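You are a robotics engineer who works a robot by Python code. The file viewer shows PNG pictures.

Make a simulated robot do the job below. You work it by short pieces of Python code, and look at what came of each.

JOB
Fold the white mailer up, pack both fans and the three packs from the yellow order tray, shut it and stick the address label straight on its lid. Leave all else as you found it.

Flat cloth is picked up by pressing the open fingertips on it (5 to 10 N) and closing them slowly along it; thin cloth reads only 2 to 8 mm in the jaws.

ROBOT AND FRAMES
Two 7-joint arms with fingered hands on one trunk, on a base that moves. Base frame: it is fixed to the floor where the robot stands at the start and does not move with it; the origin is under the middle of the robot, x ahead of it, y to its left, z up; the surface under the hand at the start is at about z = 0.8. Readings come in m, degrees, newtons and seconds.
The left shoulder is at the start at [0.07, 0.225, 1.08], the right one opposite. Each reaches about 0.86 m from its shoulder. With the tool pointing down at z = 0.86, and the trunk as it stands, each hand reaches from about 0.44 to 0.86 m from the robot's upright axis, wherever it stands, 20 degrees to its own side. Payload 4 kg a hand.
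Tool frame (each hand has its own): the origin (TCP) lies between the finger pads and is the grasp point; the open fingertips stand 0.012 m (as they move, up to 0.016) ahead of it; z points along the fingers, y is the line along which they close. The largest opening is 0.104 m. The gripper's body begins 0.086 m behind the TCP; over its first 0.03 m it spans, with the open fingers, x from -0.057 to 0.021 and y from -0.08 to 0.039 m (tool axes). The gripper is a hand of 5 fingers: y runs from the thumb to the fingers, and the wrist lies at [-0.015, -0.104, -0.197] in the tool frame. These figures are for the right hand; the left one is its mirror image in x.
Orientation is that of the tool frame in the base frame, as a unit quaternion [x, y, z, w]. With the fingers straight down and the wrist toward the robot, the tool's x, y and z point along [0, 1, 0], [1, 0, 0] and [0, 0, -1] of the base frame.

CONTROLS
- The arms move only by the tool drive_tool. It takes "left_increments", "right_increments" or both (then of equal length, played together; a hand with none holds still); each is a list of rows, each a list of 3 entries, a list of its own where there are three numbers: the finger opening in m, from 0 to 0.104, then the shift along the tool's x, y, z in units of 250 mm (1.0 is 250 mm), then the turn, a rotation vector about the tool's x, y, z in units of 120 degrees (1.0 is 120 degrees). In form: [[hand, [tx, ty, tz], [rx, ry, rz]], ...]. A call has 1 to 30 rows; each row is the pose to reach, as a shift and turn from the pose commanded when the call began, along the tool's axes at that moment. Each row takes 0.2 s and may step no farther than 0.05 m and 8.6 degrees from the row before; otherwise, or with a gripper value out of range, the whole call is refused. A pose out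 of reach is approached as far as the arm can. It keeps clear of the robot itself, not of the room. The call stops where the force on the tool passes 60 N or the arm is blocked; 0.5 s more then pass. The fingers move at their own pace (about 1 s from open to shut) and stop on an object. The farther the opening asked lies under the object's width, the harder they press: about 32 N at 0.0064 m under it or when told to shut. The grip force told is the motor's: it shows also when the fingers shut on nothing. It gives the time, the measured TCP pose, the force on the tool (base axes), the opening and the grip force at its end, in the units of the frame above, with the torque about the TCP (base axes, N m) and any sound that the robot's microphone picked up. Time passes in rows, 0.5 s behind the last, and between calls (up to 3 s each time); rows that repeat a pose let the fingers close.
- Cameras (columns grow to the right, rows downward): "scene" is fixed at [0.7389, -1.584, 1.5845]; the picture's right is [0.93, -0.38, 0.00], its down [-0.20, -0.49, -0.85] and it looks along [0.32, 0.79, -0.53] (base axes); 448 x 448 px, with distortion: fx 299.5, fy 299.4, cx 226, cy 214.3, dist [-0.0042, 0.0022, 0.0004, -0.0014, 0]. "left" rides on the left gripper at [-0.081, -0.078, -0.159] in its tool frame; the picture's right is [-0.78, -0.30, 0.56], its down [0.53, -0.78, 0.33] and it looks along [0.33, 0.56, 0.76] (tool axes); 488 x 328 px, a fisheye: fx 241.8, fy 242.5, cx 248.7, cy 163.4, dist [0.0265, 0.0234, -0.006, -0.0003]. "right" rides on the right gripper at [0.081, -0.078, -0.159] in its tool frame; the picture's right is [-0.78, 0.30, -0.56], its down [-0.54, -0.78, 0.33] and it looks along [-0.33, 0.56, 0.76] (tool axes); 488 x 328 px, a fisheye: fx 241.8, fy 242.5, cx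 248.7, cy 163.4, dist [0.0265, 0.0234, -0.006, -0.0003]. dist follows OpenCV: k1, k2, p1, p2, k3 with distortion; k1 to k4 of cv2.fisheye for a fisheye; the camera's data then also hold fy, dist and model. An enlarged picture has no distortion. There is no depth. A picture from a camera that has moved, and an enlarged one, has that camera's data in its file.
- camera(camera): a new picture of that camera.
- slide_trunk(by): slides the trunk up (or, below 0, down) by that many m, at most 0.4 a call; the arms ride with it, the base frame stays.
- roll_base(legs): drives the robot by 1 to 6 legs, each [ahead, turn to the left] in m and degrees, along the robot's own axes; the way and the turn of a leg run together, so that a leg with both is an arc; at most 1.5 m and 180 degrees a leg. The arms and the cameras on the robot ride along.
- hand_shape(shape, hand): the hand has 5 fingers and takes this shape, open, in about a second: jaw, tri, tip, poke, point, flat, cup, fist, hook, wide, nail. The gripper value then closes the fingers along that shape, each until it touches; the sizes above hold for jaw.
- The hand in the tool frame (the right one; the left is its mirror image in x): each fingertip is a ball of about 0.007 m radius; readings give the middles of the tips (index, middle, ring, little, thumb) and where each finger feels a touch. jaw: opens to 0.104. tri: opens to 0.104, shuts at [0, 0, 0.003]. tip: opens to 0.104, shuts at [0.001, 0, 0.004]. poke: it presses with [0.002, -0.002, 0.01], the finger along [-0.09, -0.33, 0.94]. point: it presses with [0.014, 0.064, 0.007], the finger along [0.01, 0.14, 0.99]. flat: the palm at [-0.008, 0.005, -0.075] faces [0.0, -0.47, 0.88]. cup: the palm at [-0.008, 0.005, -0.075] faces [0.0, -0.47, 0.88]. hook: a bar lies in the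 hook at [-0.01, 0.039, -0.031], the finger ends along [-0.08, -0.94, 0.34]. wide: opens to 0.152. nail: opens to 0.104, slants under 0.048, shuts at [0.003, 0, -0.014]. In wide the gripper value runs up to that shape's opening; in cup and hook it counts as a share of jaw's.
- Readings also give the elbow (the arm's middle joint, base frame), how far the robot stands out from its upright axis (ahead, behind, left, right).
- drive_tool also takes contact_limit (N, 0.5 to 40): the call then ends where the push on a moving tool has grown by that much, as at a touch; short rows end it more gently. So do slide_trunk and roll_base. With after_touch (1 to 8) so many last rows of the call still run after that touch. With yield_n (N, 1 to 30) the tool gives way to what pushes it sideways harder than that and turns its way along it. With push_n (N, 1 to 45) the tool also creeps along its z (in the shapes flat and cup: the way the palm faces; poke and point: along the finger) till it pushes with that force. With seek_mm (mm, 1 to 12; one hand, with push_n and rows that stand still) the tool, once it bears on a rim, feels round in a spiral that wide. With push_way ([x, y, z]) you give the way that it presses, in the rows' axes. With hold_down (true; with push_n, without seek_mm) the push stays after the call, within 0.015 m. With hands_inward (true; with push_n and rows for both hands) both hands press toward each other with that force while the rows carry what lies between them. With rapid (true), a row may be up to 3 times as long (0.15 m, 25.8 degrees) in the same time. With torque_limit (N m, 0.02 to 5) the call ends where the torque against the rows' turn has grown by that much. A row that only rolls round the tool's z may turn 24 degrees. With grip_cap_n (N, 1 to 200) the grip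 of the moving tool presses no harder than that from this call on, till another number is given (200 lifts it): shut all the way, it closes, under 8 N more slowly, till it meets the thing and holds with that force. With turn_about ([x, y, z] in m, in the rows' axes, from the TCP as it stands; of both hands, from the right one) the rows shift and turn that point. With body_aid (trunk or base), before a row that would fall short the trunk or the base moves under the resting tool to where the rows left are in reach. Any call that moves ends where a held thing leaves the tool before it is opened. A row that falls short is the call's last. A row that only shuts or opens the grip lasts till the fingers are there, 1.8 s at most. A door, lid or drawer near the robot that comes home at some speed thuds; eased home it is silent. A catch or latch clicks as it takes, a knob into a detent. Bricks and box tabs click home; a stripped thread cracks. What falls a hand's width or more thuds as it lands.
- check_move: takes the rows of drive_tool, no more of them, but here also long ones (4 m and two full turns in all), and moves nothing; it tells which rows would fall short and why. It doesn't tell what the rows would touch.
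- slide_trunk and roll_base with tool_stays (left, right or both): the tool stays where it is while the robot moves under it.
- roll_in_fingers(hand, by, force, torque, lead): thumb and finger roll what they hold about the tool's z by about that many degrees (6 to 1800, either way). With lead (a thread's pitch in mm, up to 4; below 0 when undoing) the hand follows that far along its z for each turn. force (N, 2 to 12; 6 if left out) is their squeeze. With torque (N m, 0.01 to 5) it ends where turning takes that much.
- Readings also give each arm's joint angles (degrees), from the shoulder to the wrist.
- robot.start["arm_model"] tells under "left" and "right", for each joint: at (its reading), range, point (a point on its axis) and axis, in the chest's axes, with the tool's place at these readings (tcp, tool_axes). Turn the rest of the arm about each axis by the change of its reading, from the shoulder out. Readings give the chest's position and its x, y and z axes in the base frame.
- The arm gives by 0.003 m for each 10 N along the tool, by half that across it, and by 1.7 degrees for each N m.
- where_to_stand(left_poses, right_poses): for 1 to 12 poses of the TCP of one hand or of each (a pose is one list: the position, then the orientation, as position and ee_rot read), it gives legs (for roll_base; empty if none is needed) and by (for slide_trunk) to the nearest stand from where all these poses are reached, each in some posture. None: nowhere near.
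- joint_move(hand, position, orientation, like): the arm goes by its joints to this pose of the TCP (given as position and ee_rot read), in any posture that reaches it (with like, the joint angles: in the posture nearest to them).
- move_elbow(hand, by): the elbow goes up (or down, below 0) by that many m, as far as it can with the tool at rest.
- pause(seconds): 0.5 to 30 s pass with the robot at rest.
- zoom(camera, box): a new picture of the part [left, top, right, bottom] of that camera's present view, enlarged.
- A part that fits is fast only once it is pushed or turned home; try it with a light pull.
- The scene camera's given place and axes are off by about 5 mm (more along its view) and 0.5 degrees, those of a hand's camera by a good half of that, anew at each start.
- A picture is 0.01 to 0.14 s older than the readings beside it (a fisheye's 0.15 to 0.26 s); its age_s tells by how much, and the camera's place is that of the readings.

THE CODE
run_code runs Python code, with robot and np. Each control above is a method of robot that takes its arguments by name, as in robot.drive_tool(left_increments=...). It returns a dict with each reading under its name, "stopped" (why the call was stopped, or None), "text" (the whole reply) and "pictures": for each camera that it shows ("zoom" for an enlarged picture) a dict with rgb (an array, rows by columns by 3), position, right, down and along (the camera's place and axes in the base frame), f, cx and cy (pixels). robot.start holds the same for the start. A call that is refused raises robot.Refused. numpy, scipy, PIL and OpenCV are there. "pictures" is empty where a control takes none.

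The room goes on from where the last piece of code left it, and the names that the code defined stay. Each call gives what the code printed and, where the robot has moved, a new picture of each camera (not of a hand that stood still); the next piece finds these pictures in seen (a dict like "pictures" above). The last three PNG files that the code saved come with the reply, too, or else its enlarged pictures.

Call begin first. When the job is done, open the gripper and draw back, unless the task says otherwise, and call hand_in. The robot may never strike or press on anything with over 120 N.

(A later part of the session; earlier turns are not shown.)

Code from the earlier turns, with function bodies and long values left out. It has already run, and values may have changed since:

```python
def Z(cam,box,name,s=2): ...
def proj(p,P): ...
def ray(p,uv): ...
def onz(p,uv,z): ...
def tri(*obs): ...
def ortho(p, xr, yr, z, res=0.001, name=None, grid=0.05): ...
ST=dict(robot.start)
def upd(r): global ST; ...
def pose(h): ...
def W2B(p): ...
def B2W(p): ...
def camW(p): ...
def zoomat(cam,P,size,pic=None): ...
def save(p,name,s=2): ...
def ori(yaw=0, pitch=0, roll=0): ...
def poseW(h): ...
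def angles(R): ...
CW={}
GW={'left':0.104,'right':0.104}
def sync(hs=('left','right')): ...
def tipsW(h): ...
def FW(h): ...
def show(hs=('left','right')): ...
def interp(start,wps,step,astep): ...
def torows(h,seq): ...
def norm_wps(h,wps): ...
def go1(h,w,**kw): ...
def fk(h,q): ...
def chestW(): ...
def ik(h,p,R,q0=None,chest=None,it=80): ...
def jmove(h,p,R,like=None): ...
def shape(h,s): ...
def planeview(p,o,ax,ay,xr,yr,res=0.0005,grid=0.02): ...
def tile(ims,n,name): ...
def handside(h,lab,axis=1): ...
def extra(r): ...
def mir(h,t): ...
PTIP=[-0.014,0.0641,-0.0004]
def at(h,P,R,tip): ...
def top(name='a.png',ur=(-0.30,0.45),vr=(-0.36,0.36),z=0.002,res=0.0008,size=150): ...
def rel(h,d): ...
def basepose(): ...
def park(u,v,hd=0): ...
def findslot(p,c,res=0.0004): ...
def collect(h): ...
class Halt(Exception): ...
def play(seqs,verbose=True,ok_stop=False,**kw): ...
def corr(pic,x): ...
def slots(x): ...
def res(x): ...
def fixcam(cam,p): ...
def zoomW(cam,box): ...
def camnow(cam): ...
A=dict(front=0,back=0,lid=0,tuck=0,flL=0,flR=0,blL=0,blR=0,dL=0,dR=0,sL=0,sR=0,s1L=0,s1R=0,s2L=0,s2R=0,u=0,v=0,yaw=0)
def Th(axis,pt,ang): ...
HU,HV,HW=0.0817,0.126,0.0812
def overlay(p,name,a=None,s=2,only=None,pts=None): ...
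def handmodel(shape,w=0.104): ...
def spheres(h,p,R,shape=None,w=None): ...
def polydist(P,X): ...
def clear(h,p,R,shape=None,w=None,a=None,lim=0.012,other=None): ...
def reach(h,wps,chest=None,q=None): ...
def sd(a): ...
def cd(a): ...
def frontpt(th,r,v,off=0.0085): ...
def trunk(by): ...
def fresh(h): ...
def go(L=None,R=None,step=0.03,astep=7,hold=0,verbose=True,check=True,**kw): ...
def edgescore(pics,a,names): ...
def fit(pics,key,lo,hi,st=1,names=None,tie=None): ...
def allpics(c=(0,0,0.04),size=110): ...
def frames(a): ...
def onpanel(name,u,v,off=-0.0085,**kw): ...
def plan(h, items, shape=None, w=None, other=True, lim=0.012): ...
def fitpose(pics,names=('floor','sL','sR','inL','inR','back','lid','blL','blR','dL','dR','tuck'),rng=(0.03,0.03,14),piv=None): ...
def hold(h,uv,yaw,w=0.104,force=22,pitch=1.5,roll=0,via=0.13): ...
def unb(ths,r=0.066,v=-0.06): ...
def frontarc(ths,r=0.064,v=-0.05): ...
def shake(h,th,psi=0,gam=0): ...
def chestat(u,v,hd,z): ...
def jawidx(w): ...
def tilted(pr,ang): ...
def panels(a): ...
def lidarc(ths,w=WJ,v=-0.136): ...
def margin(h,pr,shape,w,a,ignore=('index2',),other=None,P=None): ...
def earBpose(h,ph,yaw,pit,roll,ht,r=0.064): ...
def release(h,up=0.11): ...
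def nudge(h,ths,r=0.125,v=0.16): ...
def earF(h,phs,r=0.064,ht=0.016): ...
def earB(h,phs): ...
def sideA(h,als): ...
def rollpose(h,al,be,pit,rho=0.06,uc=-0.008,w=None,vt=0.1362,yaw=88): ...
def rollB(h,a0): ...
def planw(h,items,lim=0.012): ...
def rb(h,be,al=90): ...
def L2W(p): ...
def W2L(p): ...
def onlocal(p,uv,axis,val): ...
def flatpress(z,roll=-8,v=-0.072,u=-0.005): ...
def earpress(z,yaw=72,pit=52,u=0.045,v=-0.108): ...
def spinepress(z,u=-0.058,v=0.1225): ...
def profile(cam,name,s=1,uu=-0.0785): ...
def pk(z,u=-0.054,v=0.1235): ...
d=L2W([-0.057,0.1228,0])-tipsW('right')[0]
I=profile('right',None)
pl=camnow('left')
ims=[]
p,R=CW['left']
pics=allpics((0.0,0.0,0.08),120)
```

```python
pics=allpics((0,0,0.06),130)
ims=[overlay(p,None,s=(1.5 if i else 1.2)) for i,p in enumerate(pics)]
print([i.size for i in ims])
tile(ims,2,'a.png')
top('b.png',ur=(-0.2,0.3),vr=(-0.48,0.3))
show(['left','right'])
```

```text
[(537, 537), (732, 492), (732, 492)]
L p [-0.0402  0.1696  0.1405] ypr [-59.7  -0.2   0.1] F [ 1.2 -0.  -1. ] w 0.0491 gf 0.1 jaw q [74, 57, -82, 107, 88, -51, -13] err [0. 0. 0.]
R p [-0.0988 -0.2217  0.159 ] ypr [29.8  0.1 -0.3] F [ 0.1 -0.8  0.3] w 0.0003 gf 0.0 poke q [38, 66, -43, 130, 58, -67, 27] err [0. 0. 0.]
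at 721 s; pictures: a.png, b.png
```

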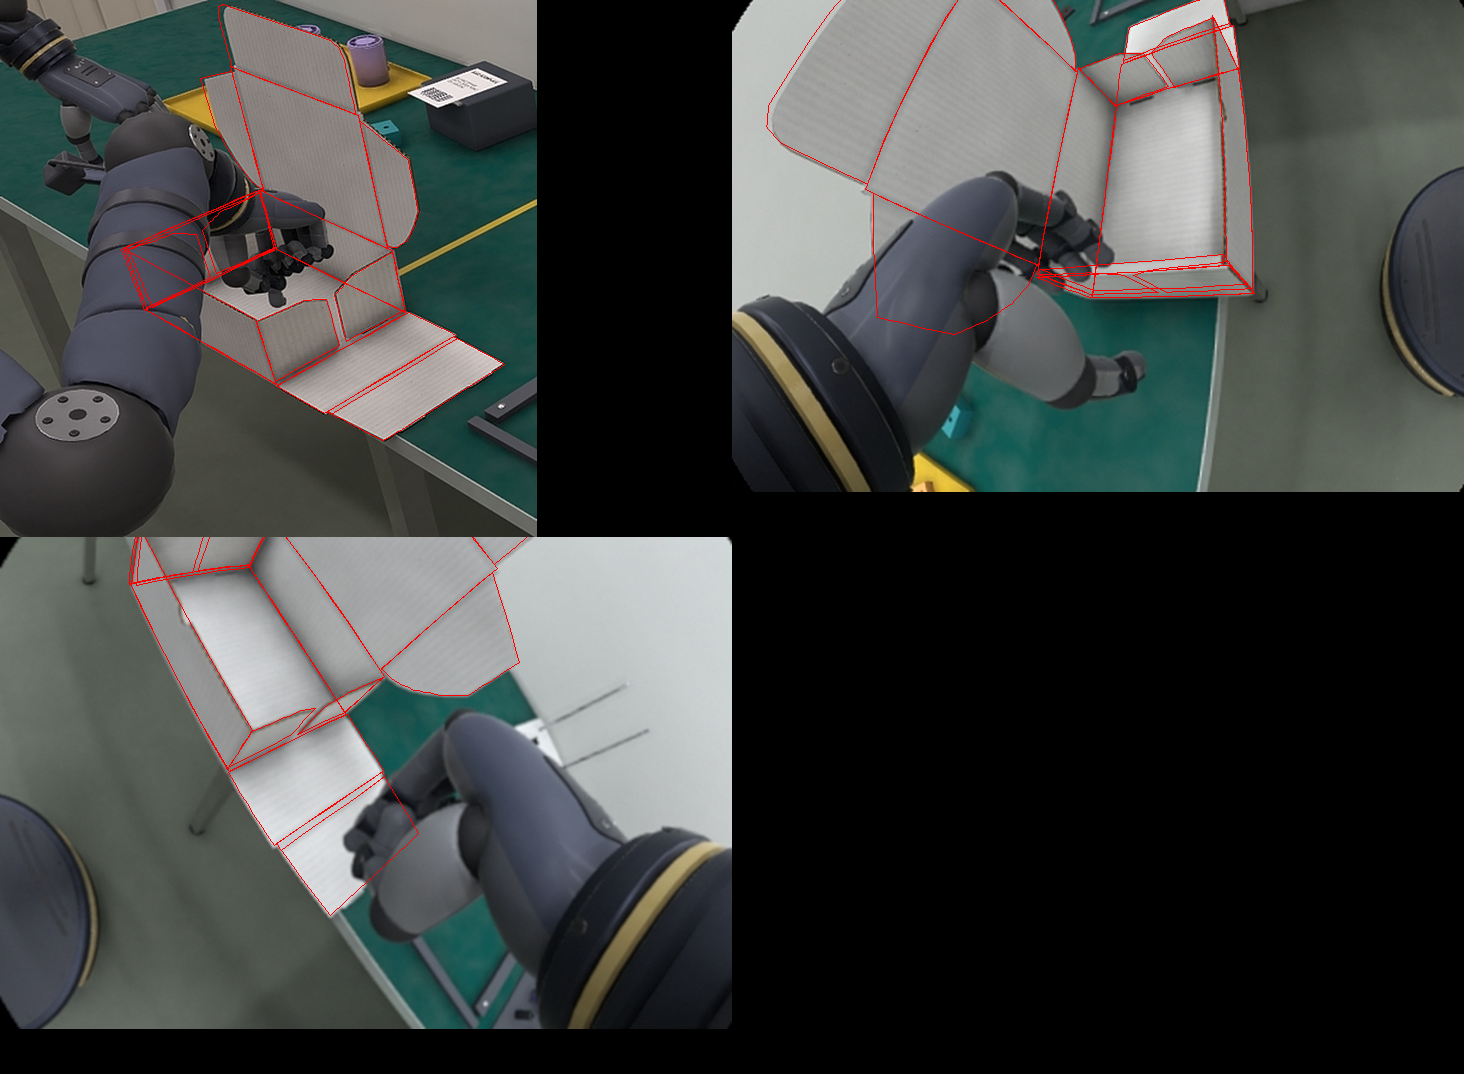

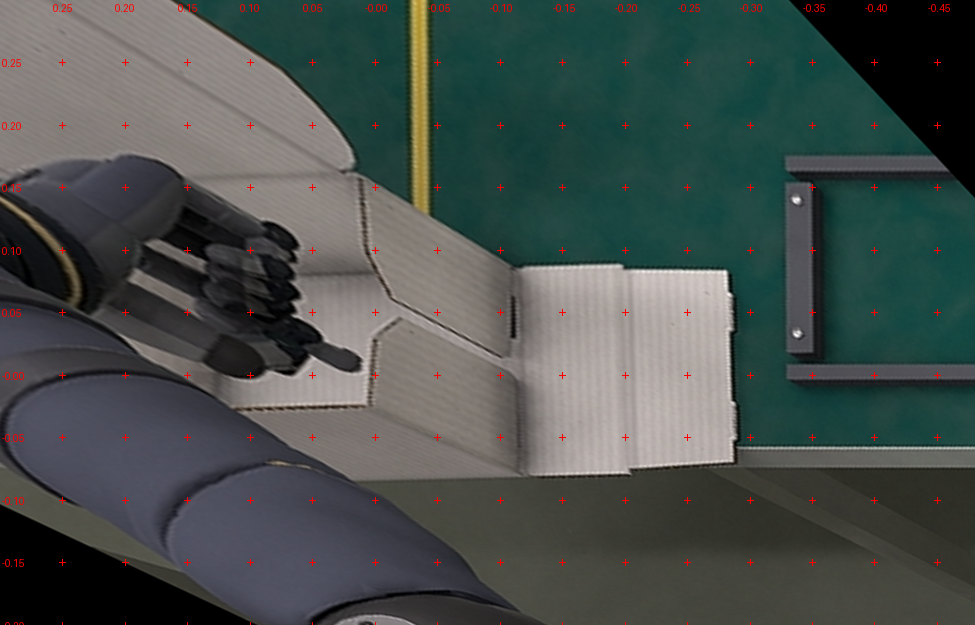

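```python
def sideA(h,als):
    s=1 if h=='left' else -1; n='s'+h[0].upper(); out=[]
    for al in als:
        R=ori(-s*np.interp(al,[0,30,60,88],[0,3,20,45])+A['yaw'],np.interp(al,[0,30,60,88],[33,22,2,-2]),-s*np.interp(al,[0,30,60,88],[0,12,18,8]))
        u=np.interp(al,[0,12,24,50,88],[-0.0735,-0.072,-0.066,-0.064,-0.05])
        out.append((al,at(h,onpanel(n,u,s*(HV+0.068),off=-0.0095,**{n:al}),R,PTIP),{n:max(al,0)}))
    return out
for uv,yaw,w in [((-0.02,0.046),-52,0.1),((-0.02,0.055),-52,0.1),((-0.015,0.05),-55,0.1)]:
    R=ori(yaw,1.5); p=np.array([uv[0],uv[1],0.012])
    print(uv,yaw,clear('left',p,R,'jaw',w),reach('left',[(p,R)]))
print(ST['chest position'],basepose())
```

```text
(-0.02, 0.046) -52 {'floor': ('thumb2', -1), 'table': ('thumb2', 0)} [([63, 36, -90, 95, 57, -39, 16], 0.0)]
(-0.02, 0.055) -52 {'floor': ('thumb2', -1), 'table': ('thumb2', 0)} [([63, 37, -90, 96, 57, -39, 14], 0.0)]
(-0.015, 0.05) -55 {'floor': ('thumb2', -1), 'table': ('thumb2', 0)} [([64, 36, -90, 93, 62, -38, 8], 0.0)]
[0.0986, -0.5427, 1.2097] (np.float64(-0.5518737354889398), np.float64(-0.002732396037209603), np.float64(0.29999999999999716))
at 721 s; pictures: none, as the robot has not moved
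```

```python
r=upd(robot.slide_trunk(by=-0.06,tool_stays='both')); extra(r); sync(); show(['left','right']); print(ST['chest position'])
go1('left',[([-0.035,0.15,0.15],ori(-55,1.5),0.1)],verbose=False)
hold('left',(-0.02,0.05),-52,w=0.1,via=0.14)
shape('right','point'); sync('right')
it=sideA('right',[-20,0,12,24,36,50,62,75,88])
R0_=it[0][1][1]
pre=[('p0',at('right',[-0.11,-0.27,0.08],R0_,PTIP),{}),('p1',at('right',[-0.125,-0.24,-0.01],R0_,PTIP),{}),('p2',at('right',[-0.10,-0.195,-0.03],R0_,PTIP),{})]
wp=plan('right',pre+it)
```

```text
L p [-0.0395  0.1699  0.1417] ypr [-59.9  -0.2   0.1] F [-0.4 -1.  -0.2] w 0.0491 gf 0.0 jaw q [82, 58, -82, 109, 93, -56, -12] err [0. 0. 0.]
R p [-0.0995 -0.2212  0.1599] ypr [29.9  0.1 -0.3] F [-0.1  0.2 -0.6] w 0.0003 gf 0.1 poke q [48, 66, -40, 131, 67, -75, 27] err [0. 0. 0.]
[0.097, -0.5432, 1.1507]
  touch left [None, [0.0086, 0.0595, 0.0117], None, None, [-0.0019, -0.0665, 0.0073]]
L p [-0.0191  0.0471  0.0119] ypr [-52.2   2.1   0.9] F [-1.7  5.6 25. ] w 0.0929 gf 0.2 jaw q [71, 38, -90, 101, 61, -44, 17] err [0. 0. 0.]
[[0.011, -0.002, 0.011], [0.024, 0.009, 0.01], [0.038, 0.018, 0.014], [0.047, 0.031, 0.033], [-0.055, 0.096, 0.009]]
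  >> left_touch: [-, [0.0085, 0.0596, 0.0124], -, -, [-0.0031, -0.0645, 0.0065]]
p0 [4, 85, -61, 143, -43, -62, 110]  {}
p1 [-1, 69, -66, 130, -55, -63, 109]  {}
p2 [3, 58, -66, 125, -52, -63, 101]  {}
-20 [7, 53, -65, 122, -47, -61, 97]  {'sR': ('index1', 9), 'table': ('index2', 5)}
0 [8, 56, -64, 126, -44, -62, 95]  {'sR': ('index2', -6), 'spR': ('index2', 6), 'table': ('index2', 4)}
12 [10, 61, -62, 130, -34, -59, 95]  {'sR': ('index1', -6), 'spR': ('index1', 1), 'inR': ('index1', 8), 'table': ('index2', 4)}
24 [14, 64, -60, 133, -22, -55, 94]  {'sR': ('index1', -7), 'spR': ('index1', -3), 'inR': ('index1', 2)}
36 [21, 70, -60, 134, -4, -48, 88]  {'sR': ('index1', -8), 'spR': ('index1', -7), 'inR': ('index1', -4)}
50 [36, 74, -64, 131, 32, -39, 65]  {'sR': ('index1', -4), 'spR': ('index1', -6), 'inR': ('index1', -8)}
62 [48, 72, -67, 125, 62, -42, 39]  {'sR': ('index1', 0), 'spR': ('index1', -1), 'inR': ('index0', -3)}
75 [55, 68, -68, 120, 74, -48, 19]  {'sR': ('index2', 2), 'spR': ('index1', 2), 'inR': ('index1', 2)}
88 [59, 63, -69, 115, 81, -55, 4]  {'flR': ('index2', 8), 'sR': ('index2', 2), 'spR': ('index1', 4), 'inR': ('index1', 5)}
at 732 s; pictures: scene, left
```

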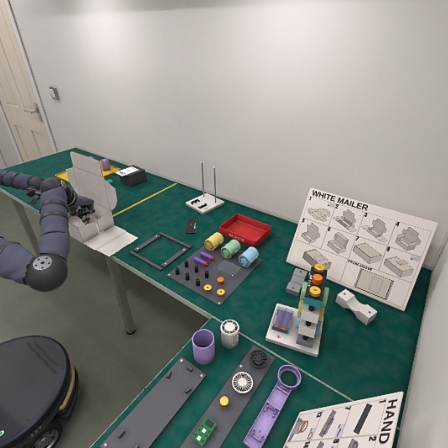

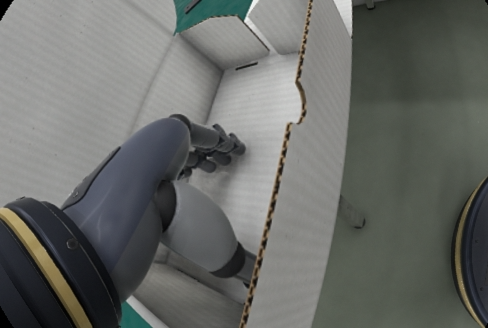

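```python
go1('right',wp[:3],verbose=False); sync('right')
go1('right',wp[3:4],step=0.012); sync('right')
for x in wp[4:8]:
    go1('right',[x],step=0.008,astep=5)
```

```text
Traceback (most recent call last):
  File "code98", line 1, in <module>
    go1('right',wp[:3],verbose=False); sync('right')
    ~~~^^^^^^^^^^^^^^^^^^^^^^^^^^^^^^
  File "code8", line 68, in go1
    def go1(h,w,**kw): return go(**{('L' if h=='left' else 'R'):w},**kw)
                              ~~^^^^^^^^^^^^^^^^^^^^^^^^^^^^^^^^^^^^^^^^
  File "code25", line 10, in go
    if e>0.002: raise Halt('IK %s %s %s %s %s'%(h,x[0].round(3),angles(x[1]),q,e))
                ^^^^^^^^^^^^^^^^^^^^^^^^^^^^^^^^^^^^^^^^^^^^^^^^^^^^^^^^^^^^^^^^^^
Halt: IK right [-0.137 -0.258  0.095] [13.5 19.  -2.2] [11, 87, -38, 144, 11, -46, 72] 0.008
at 732 s; pictures: none, as the robot has not moved
```

```python
print(CW['right'][0],angles(CW['right'][1]))
for x in wp[:3]: print(x[0].round(3),angles(x[1]))
Rc=CW['right'][1]
cand=[([-0.13,-0.30,0.09],Rc),at('right',[-0.11,-0.29,0.05],R0_,PTIP),wp[1],wp[2]]
s=interp(CW['right']+(GW['right'],),norm_wps('right',cand),0.03,7)
for x,(q,e) in zip(s,reach('right',s)): print(x[0].round(3),q,e,clear('right',x[0],x[1]))
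```

```text
[-0.10201134 -0.22086949  0.1609    ] [29.6  0.2 -0.4]
[-0.163 -0.285  0.045] [ 1.5 33.   0. ]
[-0.178 -0.255 -0.045] [ 1.5 33.   0. ]
[-0.153 -0.21  -0.065] [ 1.5 33.   0. ]
[-0.109 -0.241  0.143] [43, 72, -39, 132, 68, -68, 25] 0.0 {}
[-0.116 -0.26   0.125] [38, 78, -39, 132, 69, -61, 23] 0.0 {}
[-0.123 -0.28   0.108] [33, 83, -40, 131, 69, -54, 20] 0.0 {}
[-0.13 -0.3   0.09] [30, 88, -42, 130, 70, -46, 18] 0.0 {}
[-0.135 -0.301  0.079] [26, 92, -45, 134, 55, -37, 32] 0.0 {}
[-0.139 -0.302  0.069] [24, 95, -50, 136, 34, -32, 52] 0.0 {}
[-0.144 -0.302  0.058] [24, 95, -58, 138, 10, -32, 73] 0.0 {}
[-0.149 -0.303  0.047] [24, 94, -65, 139, -12, -36, 91] 0.0 {}
[-0.154 -0.304  0.036] [22, 92, -70, 139, -28, -43, 104] 0.0 {}
[-0.158 -0.305  0.026] [19, 89, -74, 138, -40, -52, 112] 0.0 {}
[-0.163 -0.305  0.015] [16, 85, -77, 137, -49, -60, 117] 0.0 {}
[-0.168 -0.289 -0.005] [15, 80, -79, 135, -51, -63, 115] 0.0 {}
[-0.173 -0.272 -0.025] [14, 75, -80, 132, -53, -65, 114] 0.0 {}
[-0.178 -0.255 -0.045] [13, 70, -81, 130, -54, -67, 112] 0.0 {}
[-0.166 -0.233 -0.055] [14, 65, -80, 127, -52, -68, 109] 0.0 {}
[-0.153 -0.21  -0.065] [15, 60, -80, 125, -51, -68, 106] 0.0 {}
at 732 s; pictures: none, as the robot has not moved
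```

```python
go1('right',cand,verbose=False); sync('right')
go1('right',wp[3:4],step=0.012); sync('right')
for x in wp[4:8]:
    go1('right',[x],step=0.008,astep=5)
```

```text
R p [-0.1213 -0.1956 -0.0655] ypr [ 1.2 32.8  0.3] F [-0.3  0.4 -0.5] w 0.0003 gf 0.0 point q [17, 55, -76, 122, -46, -66, 102] err [ 0.7 -0.3  1.1]
  touch right [[0.0147, 0.0655, -0.0236], None, None, None, None]
R p [-0.1224 -0.2021 -0.0461] ypr [ 1.7 33.  -0.3] F [-2.1  1.1 -1.4] w 0.0958 gf 0.0 point q [18, 58, -75, 125, -44, -66, 99] err [-0.5  0.5 -2.2]
  touch right [[0.0161, 0.0644, -0.0225], None, None, None, None]
R p [-0.1225 -0.1992 -0.0284] ypr [ 3.1 28.4  4.4] F [-3.4  0.1 -2.2] w 0.0958 gf 0.1 point q [20, 62, -73, 130, -34, -62, 99] err [ 0.2  2.4 -1.9]
  touch right [[0.017, 0.0646, -0.0275], None, None, None, None]
R p [-0.1196 -0.1964 -0.011 ] ypr [ 4.2 24.2  9.5] F [-3.1 -0.5 -2.1] w 0.0958 gf 0.1 point q [24, 66, -73, 132, -24, -57, 100] err [-0.9  1.9 -2.2]
  touch right [[0.0209, 0.0596, -0.0284], None, None, None, None]
R p [-0.1206 -0.1953  0.0088] ypr [ 8.  18.  13.2] F [-0.6 -1.5 -0.9] w 0.0 gf 0.2 point q [31, 71, -72, 134, -7, -48, 94] err [-1.1  1.6 -1.4]
at 746 s; pictures: scene, right
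```

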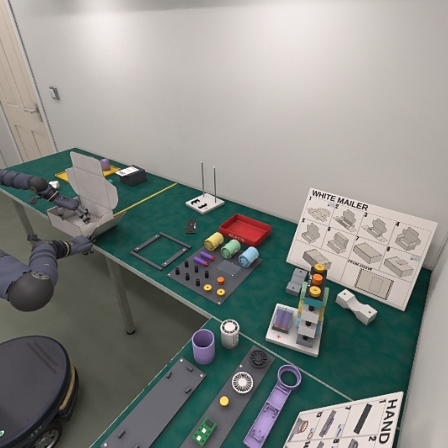

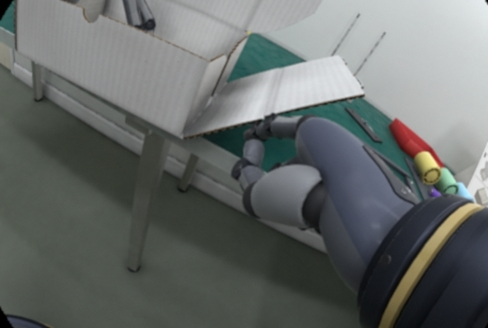

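```python
for x in wp[8:]:
    go1('right',[x],step=0.008,astep=5)
    if np.linalg.norm(FW('right'))>9: break
pics=allpics((0,-0.05,0.08),120)
fit(pics,'sR',60,100,1)
ims=[overlay(p,None,s=(1.5 if i else 1.2)) for i,p in enumerate(pics)]
tile(ims,2,'a.png')
```

```text
touch right [[0.0182, 0.0593, -0.042], None, None, None, None]
R p [-0.1178 -0.1969  0.031 ] ypr [16.1  8.7 15.7] F [-0.8 -1.4 -0.8] w 0.0 gf 0.1 point q [45, 75, -74, 131, 29, -38, 69] err [-0.2  0.6 -2.3]
  touch right [[0.0209, 0.0548, -0.0416], None, None, None, None]
R p [-0.1089 -0.1957  0.048 ] ypr [23.1  1.5 17.2] F [ 0.1 -1.4 -1.5] w 0.0959 gf 0.0 point q [57, 73, -77, 125, 61, -39, 42] err [ 0.4  0.5 -2. ]
  touch right [[0.0201, 0.0639, -0.0176], None, None, None, None]
R p [-0.0961 -0.1938  0.059 ] ypr [34.9 -0.5 12.2] F [-0.  -0.8  0.1] w 0.0959 gf 0.0 point q [62, 69, -77, 120, 74, -45, 21] err [-0.2 -0.4 -1.7]
  touch right [[0.0192, 0.0679, -0.0028], None, None, None, None]
R p [-0.0779 -0.1865  0.0667] ypr [46.5 -2.2  7.9] F [-0.8 -1.6 -1.3] w 0.0959 gf 0.1 point q [68, 64, -79, 115, 82, -50, 5] err [ 2.6  0.2 -1.6]
sR [(87.0, 533), (83.0, 527), (94.0, 488)] med 453
at 756 s; pictures: scene, right, a.png
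```

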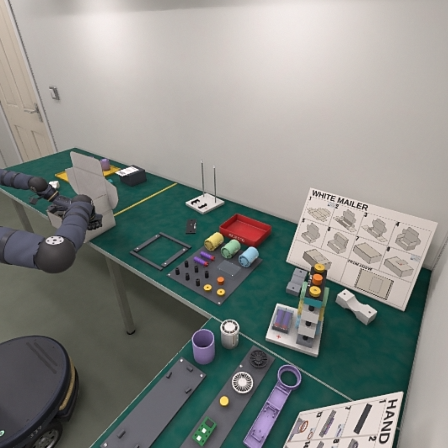

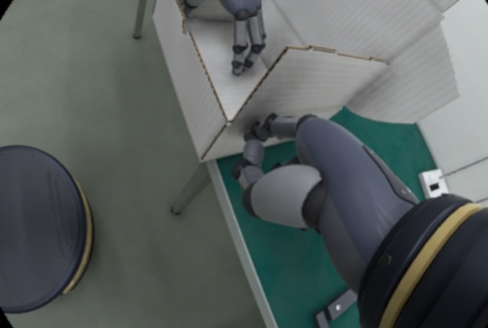

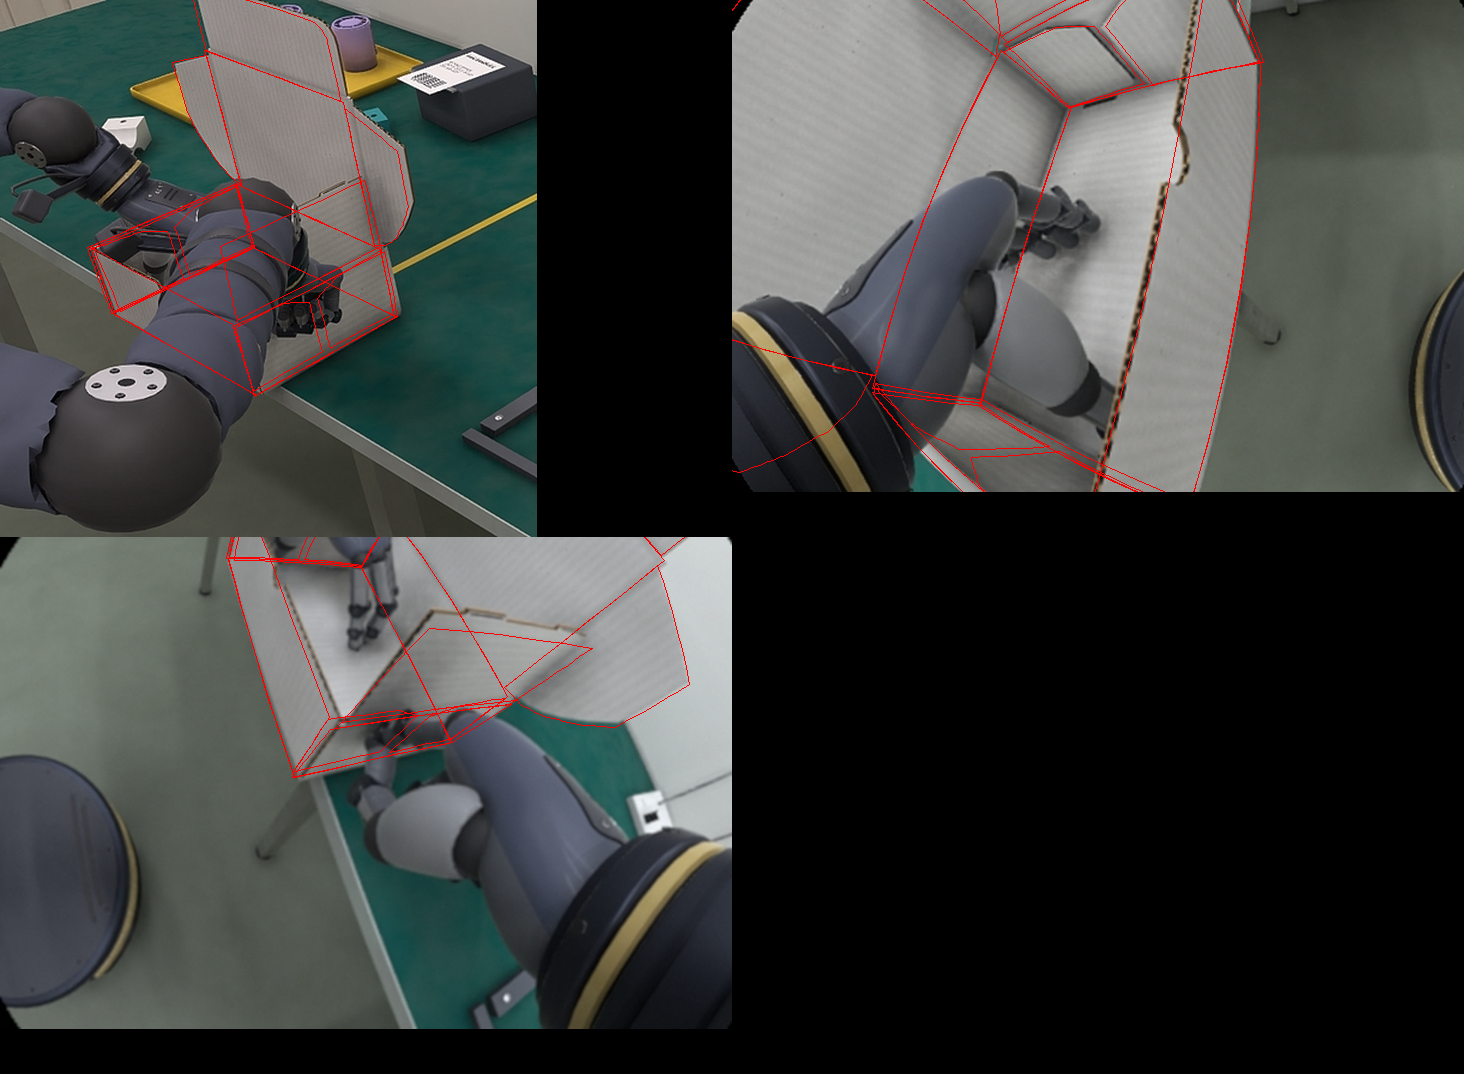

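```python
go1('right',[wp[10],wp[9],wp[8],wp[7]],step=0.012,astep=6,ok_stop=True)
sync('right')
go1('right',[rel('right',[-0.05,-0.04,0.0])],verbose=False)
go1('right',[([-0.13,-0.31,0.09],ori(35,10))],verbose=False,hold=1)
pics=allpics((0,-0.05,0.08),120)
fit(pics,'sR',30,90,1)
ims=[overlay(p,None,s=(1.5 if i else 1.2)) for i,p in enumerate(pics)]
tile(ims,2,'a.png')
```

```text
R p [-0.1179 -0.196   0.0087] ypr [ 7.9 18.2 13.1] F [-0.4 -1.   0.4] w 0.0959 gf 0.1 point q [32, 70, -72, 134, -7, -48, 94] err [ 1.5  0.9 -1.5]
sR [(58.0, 536), (53.0, 522), (60.0, 522)] med 447
at 766 s; pictures: scene, right, a.png
```

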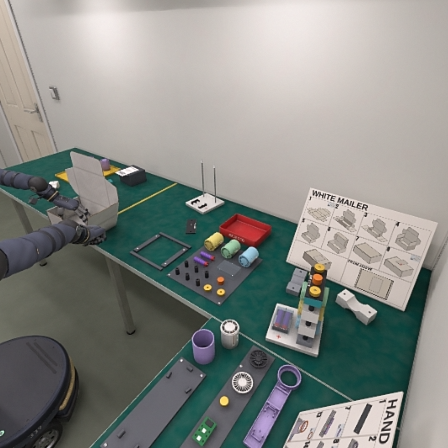

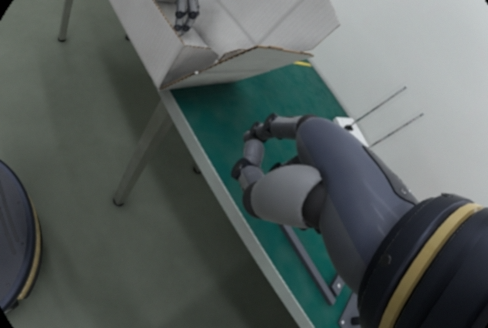

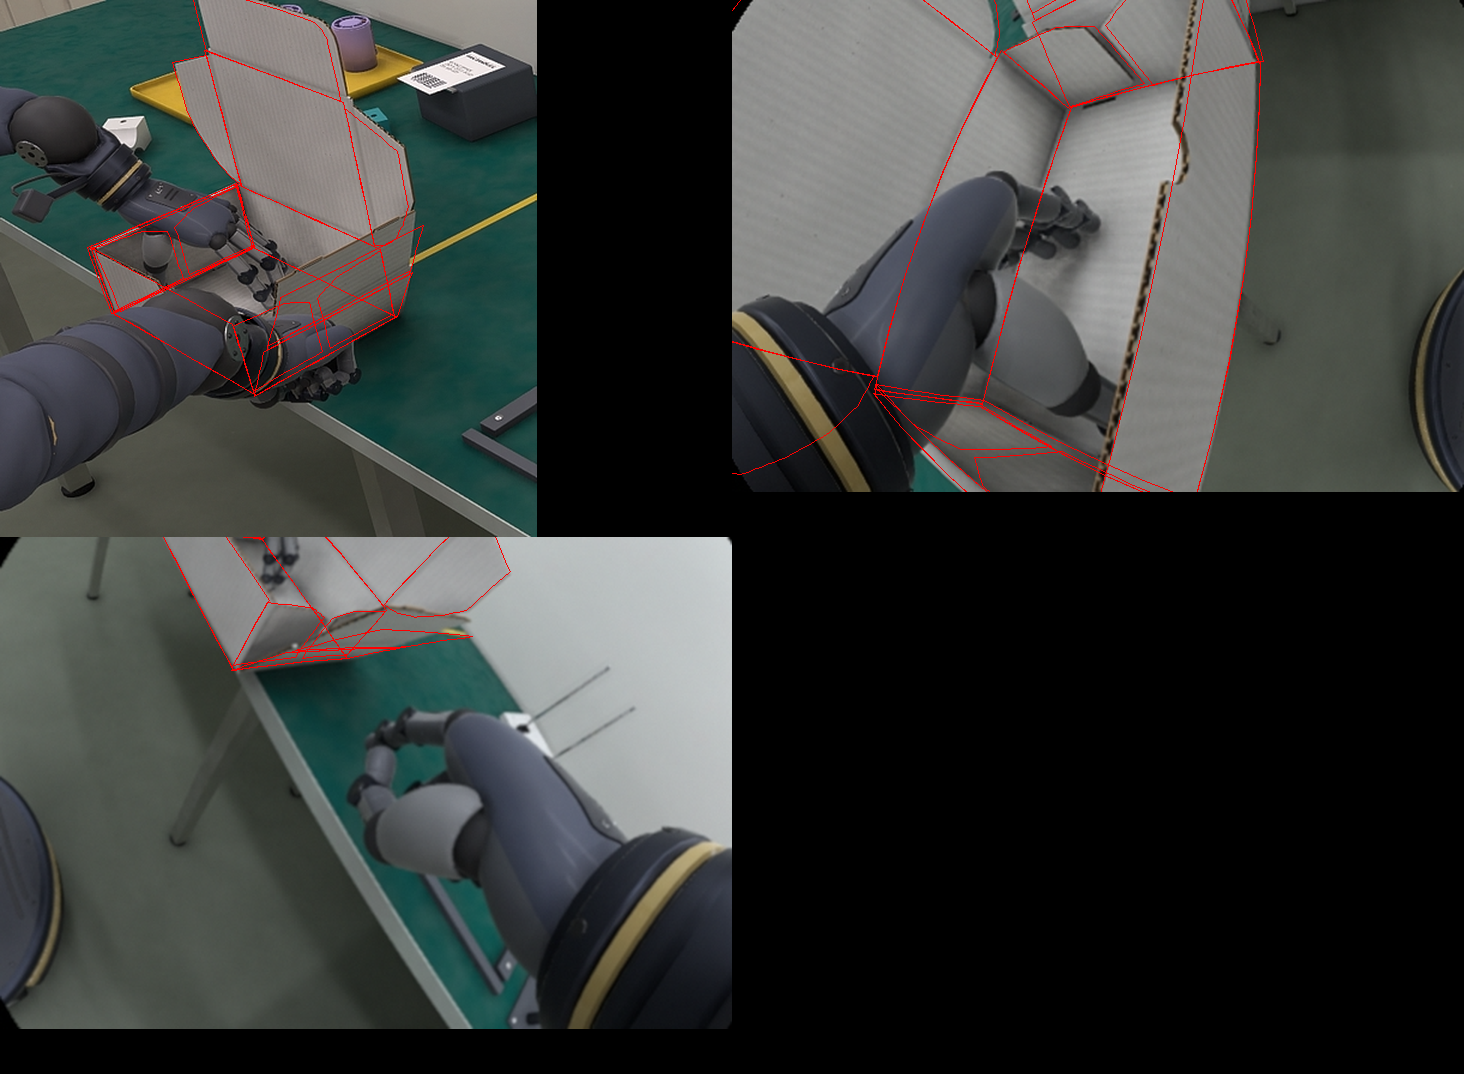

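```python
fit(pics,'sR',55,80,1,names=['sR','inR'])
fit(pics,'back',80,95,0.5)
fit(pics,'front',82,98,0.5)
fit(pics,'flR',75,110,1); fit(pics,'blR',75,110,1)
ims=[overlay(p,None,s=(1.5 if i else 1.5)) for i,p in enumerate(pics)]
tile(ims,2,'a.png')
z=robot.zoom(camera='left',box=[150,0,330,120])['pictures']['zoom']; save(z,'b.png',1.5)
it=rollB('right',58)[:4]+[rb('right',b) for b in range(15,181,15)]
wp=planw('right',it)
```

```text
sR [(64.0, 904), (58.0, 820), (60.0, 819)] med 605
back [(84.0, 1011), (87.5, 968), (90.5, 948)] med 933
front [(92.5, 1191), (91.0, 1190)] med 988
flR [(93.0, 290), (102.0, 251), (99.0, 243)] med 218
blR [(90.0, 368), (93.0, 359), (83.0, 319)] med 277
(np.float64(58.0), 0, 0.104) [47, 48, -40, 65, 130, -85, -87]  {'inR': ('middle1', -6)}
(np.float64(68.66666666666667), 0, 0.104) [49, 48, -41, 72, 127, -82, -81]  {'inR': ('middle1', -4)}
(np.float64(79.33333333333333), 0, 0.104) [51, 48, -43, 77, 124, -78, -75]  {'inR': ('middle1', -1)}
(np.float64(90.0), 0, 0.104) [53, 47, -45, 81, 120, -76, -70]  {'inR': ('middle1', 1)}
(90, 15, 0.094) [54, 45, -46, 83, 119, -74, -67]  {'inR': ('middle2', 1)}
(90, 30, 0.085) [54, 44, -48, 84, 117, -71, -65]  {'inR': ('middle2', 1)}
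(90, 45, 0.075) [54, 42, -49, 84, 115, -69, -64]  {'inR': ('middle2', 1)}
(90, 60, 0.066) [54, 40, -50, 85, 114, -68, -63]  {'inR': ('middle2', 1)}
(90, 75, 0.066) [54, 39, -52, 85, 111, -67, -62]  {'sR': ('thumb2', 5), 'spR': ('thumb2', 5), 'inR': ('middle2', 1)}
(90, 90, 0.066) [54, 38, -53, 84, 109, -66, -62]  {'flR': ('thumb2', 8), 'sR': ('thumb2', 1), 'spR': ('thumb2', 4), 'inR': ('middle2', 1)}
(90, 105, 0.066) [55, 38, -56, 84, 106, -66, -60]  {'flR': ('thumb2', 9), 'sR': ('thumb2', 2), 'spR': ('thumb1', 6), 'inR': ('middle2', 1)}
(90, 120, 0.0599) [56, 37, -58, 84, 102, -67, -58]  {'flR': ('thumb2', 8), 'sR': ('thumb2', 1), 'spR': ('thumb1', 6), 'inR': ('middle2', 1)}
(90, 135, 0.0514) [57, 37, -60, 84, 100, -67, -56]  {'flR': ('thumb2', 8), 'sR': ('thumb2', 1), 'spR': ('thumb0', 6), 'inR': ('middle2', 1)}
(90, 150, 0.04) [58, 36, -62, 83, 97, -68, -55]  {'flR': ('thumb2', 8), 'sR': ('thumb2', 1), 'spR': ('thumb0', 5), 'inR': ('middle2', 1)}
(90, 165, 0.0261) [58, 36, -63, 83, 95, -68, -54]  {'flR': ('thumb2', 8), 'blR': ('thumb2', 11), 'sR': ('thumb2', 1), 'spR': ('thumb0', 7), 'inR': ('middle2', 1)}
(90, 180, 0.0112) [59, 36, -64, 83, 94, -69, -53]  {'flR': ('index2', 2), 'blR': ('middle2', 5), 'sR': ('thumb2', 1), 'spR': ('little0', 6), 'inR': ('middle2', 1)}
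at 768 s; pictures: a.png, b.png
```

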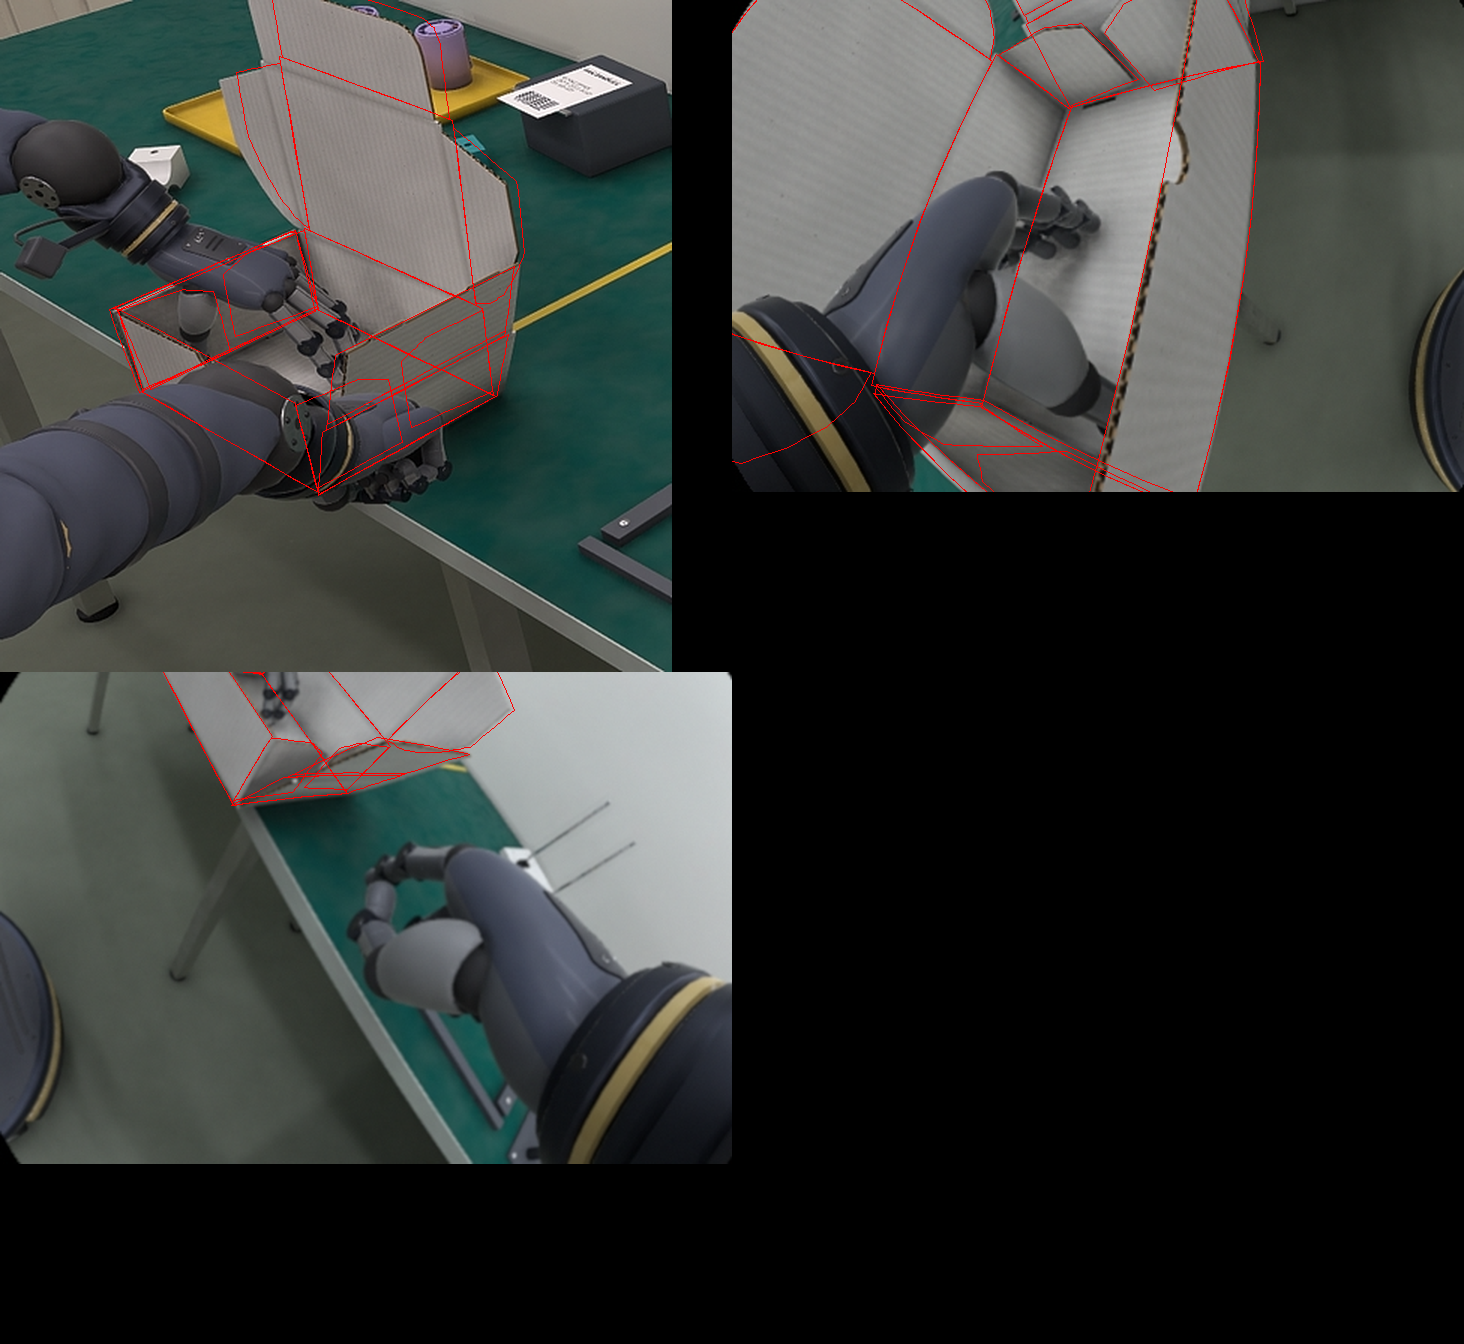

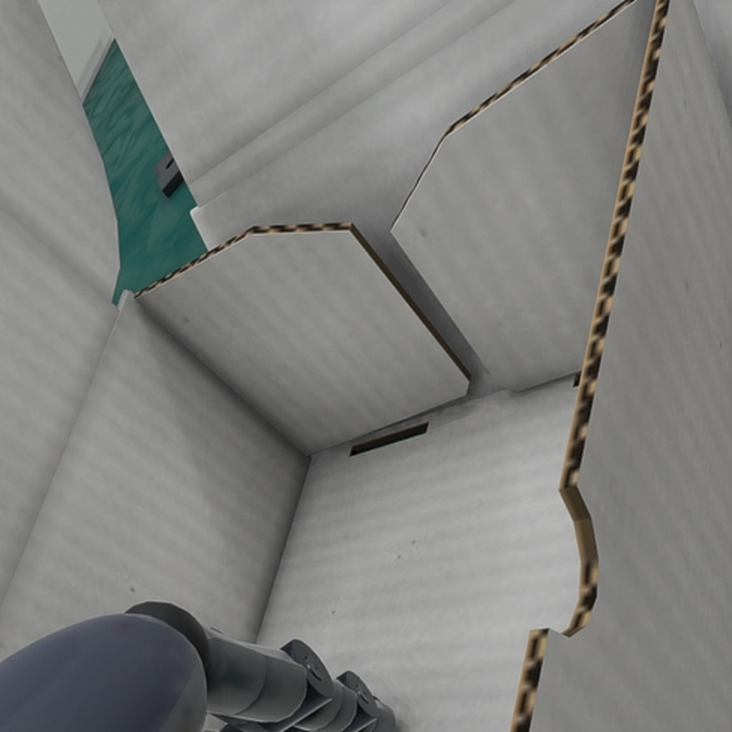

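```python
A.update(back=88,front=91,flR=89,blR=90,sR=64)
shape('right','jaw'); sync('right')
it=rollB('right',60)[:4]+[rb('right',b) for b in range(15,181,15)]
wp=[x[1] for x in it]
p,R,w=wp[0]; print(p.round(3),angles(R))
cand=[([-0.11,-0.33,0.12],ori(60,22),0.104),(p+[0,-0.035,0.0],R,w)]
s=interp(CW['right']+(GW['right'],),norm_wps('right',cand),0.03,7)
for x,(q,e) in zip(s,reach('right',s)):
    n,c,r=spheres('right',x[0],x[1],'jaw',0.104)
    print(x[0].round(3),q,e,clear('right',x[0],x[1],'jaw',0.104),'minz',round((c[:,2]-r).min(),3))
print([ (j['range']) for j in robot.start['arm_model']['right']['joints']] if 'joints' in robot.start['arm_model']['right'] else robot.start['arm_model']['right'])
```

```text
>> left_touch: [-, [0.0081, 0.0599, 0.0124], -, -, [-0.0044, -0.0652, 0.0073]]
[-0.003 -0.252  0.099] [89.5 33.7  0. ]
[-0.125 -0.317  0.097] [22, 98, -44, 124, 107, -20, -28] 0.0 {} minz 0.074
[-0.12  -0.321  0.105] [28, 97, -49, 120, 129, -25, -54] 0.0 {} minz 0.079
[-0.115 -0.326  0.112] [33, 95, -52, 115, 142, -32, -70] 0.0 {} minz 0.083
[-0.11 -0.33  0.12] [35, 93, -53, 109, 149, -40, -80] 0.0 {} minz 0.088
[-0.089 -0.321  0.116] [37, 85, -50, 102, 146, -49, -81] 0.0 {} minz 0.081
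[-0.067 -0.313  0.111] [40, 77, -49, 93, 143, -58, -82] 0.0 {} minz 0.075
[-0.046 -0.304  0.107] [43, 68, -49, 84, 141, -67, -84] 0.0 {} minz 0.068
[-0.025 -0.296  0.103] [48, 60, -50, 73, 139, -77, -88] 0.0 {} minz 0.062
[-0.003 -0.287  0.099] [53, 52, -51, 61, 138, -86, -92] 0.0 {} minz 0.056
{'at': [84.6, 53.97, -50.29, 103.27, -112.17, 98.16, -140.79], 'range': [[-66.0, 170.0], [-23.0, 147.0], [-147.0, 147.0], [2.0, 144.0], [-164.0, 164.0], [-115.0, 115.0], [-172.0, 172.0]], 'point': [[0.0698, -0.1549, 0.0001], [0.0698, -0.2249, 0.0001], [0.1278, -0.305, -0.0054], [0.2766, -0.4828, -0.0066], [0.3434, -0.4343, 0.052], [0.4545, -0.3024, 0.1732], [0.4876, -0.3024, 0.1293]], 'axis': [[0.0, -1.0, 0.0001], [-0.0939, 0.0, -0.9956], [0.5856, -0.8087, -0.0552], [-0.4422, -0.3757, 0.8144], [0.5269, 0.6261, 0.5749], [-0.5053, 0.7746, -0.3804], [0.6017, 0.0002, -0.7987]], 'slides': [False, False, False, False, False, False, False], 'tcp': [0.5589, -0.2873, -0.024], 'tool_axes': [[-0.0004, 1.0, 0.0], [1.0, 0.0004, -0.0002], [-0.0002, 0.0, -1.0]]}
at 772 s; pictures: scene
```

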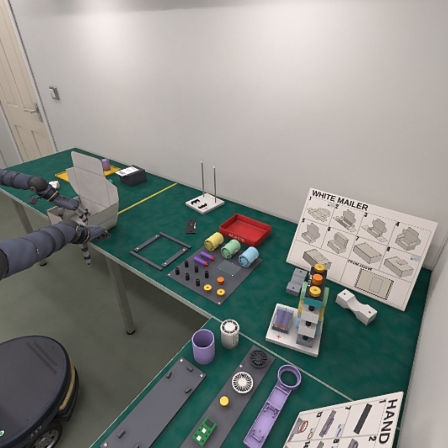

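```python
go1('right',cand,verbose=False,hold=1); sync('right'); print(ST['right_elbow'] if 'right_elbow' in ST else '')
go1('right',wp[:1],step=0.012)
go1('right',wp[1:4],step=0.012,astep=4,ok_stop=True)
for b in (15,30,45,60,75,90):
    go1('right',[rb('right',b)[1]],step=0.008,astep=4,ok_stop=True)
    if np.linalg.norm(FW('right'))>9: break
A.update(sR=90,s1R=b/2,s2R=b/2)
pics=allpics((0,-0.05,0.08),120)
ims=[overlay(p,None,s=(1.5 if i else 1.2)) for i,p in enumerate(pics)]
tile(ims,2,'a.png')
```

```text
[0.5622, -0.809, 1.0256]
R p [ 1.00e-04 -2.52e-01  9.74e-02] ypr [89.4 33.7 -0. ] F [ 0.5  0.3 -0.6] w 0.0985 gf 0.0 jaw q [53, 51, -52, 66, 137, -81, -90] err [ 3.4  0.3 -1.2]
  touch right [[0.01, 0.0649, 0.0074], None, None, None, None]
R p [-0.0037 -0.1791  0.1309] ypr [89.4 24.7  0. ] F [-0.4 -1.6  0.3] w 0.0984 gf 0.0 jaw q [59, 49, -55, 80, 126, -72, -72] err [ 1.6  2.2 -0.6]
  touch right [[0.0096, 0.0584, 0.0099], None, None, None, None]
R p [-0.0022 -0.1589  0.1339] ypr [89.4 24.8 -0. ] F [-0.5 -0.3  0. ] w 0.093 gf 0.1 jaw q [60, 48, -57, 82, 126, -69, -70] err [3.4 0.4 0.5]
  touch right [[0.0103, 0.0462, 0.0114], None, None, None, None]
R p [-0.0025 -0.139   0.131 ] ypr [89.4 24.8 -0. ] F [ 0.7 -2.1  0.4] w 0.0821 gf 0.1 jaw q [60, 46, -57, 83, 124, -67, -68] err [ 3.5 -0.6  0.3]
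  touch right [[0.0106, 0.047, 0.0111], None, None, None, None]
R p [-0.0021 -0.1176  0.125 ] ypr [89.3 24.3  0. ] F [ 0.3 -2.3  0.7] w 0.0743 gf 0.2 jaw q [60, 44, -58, 83, 122, -65, -67] err [4.2 1.3 0.8]
  touch right [[0.0096, 0.0465, 0.0112], None, None, None, None]
R p [-0.0019 -0.1033  0.1154] ypr [89.3 24.3  0. ] F [ 0.3 -0.4  1.7] w 0.0647 gf 0.1 jaw q [60, 43, -60, 84, 122, -63, -66] err [ 4.7 -0.6  1.4]
  touch right [None, [-0.0065, 0.0398, 0.0116], None, None, None]
R p [-0.0034 -0.094   0.1014] ypr [89.4 22.   0.2] F [-0.6 -1.2  1.8] w 0.0657 gf 0.0 jaw q [60, 42, -62, 84, 119, -62, -65] err [3.5 0.4 0.7]
  touch right [None, [-0.0104, 0.0399, 0.014], None, None, [-0.0002, -0.0345, 0.0066]]
R p [-0.0037 -0.0889  0.086 ] ypr [89.2 20.2  0.1] F [ 0.2 -0.7  2.4] w 0.0664 gf 0.2 jaw q [60, 41, -63, 83, 116, -61, -64] err [3.3 1.  0.2]
at 791 s; pictures: scene, right, a.png
```

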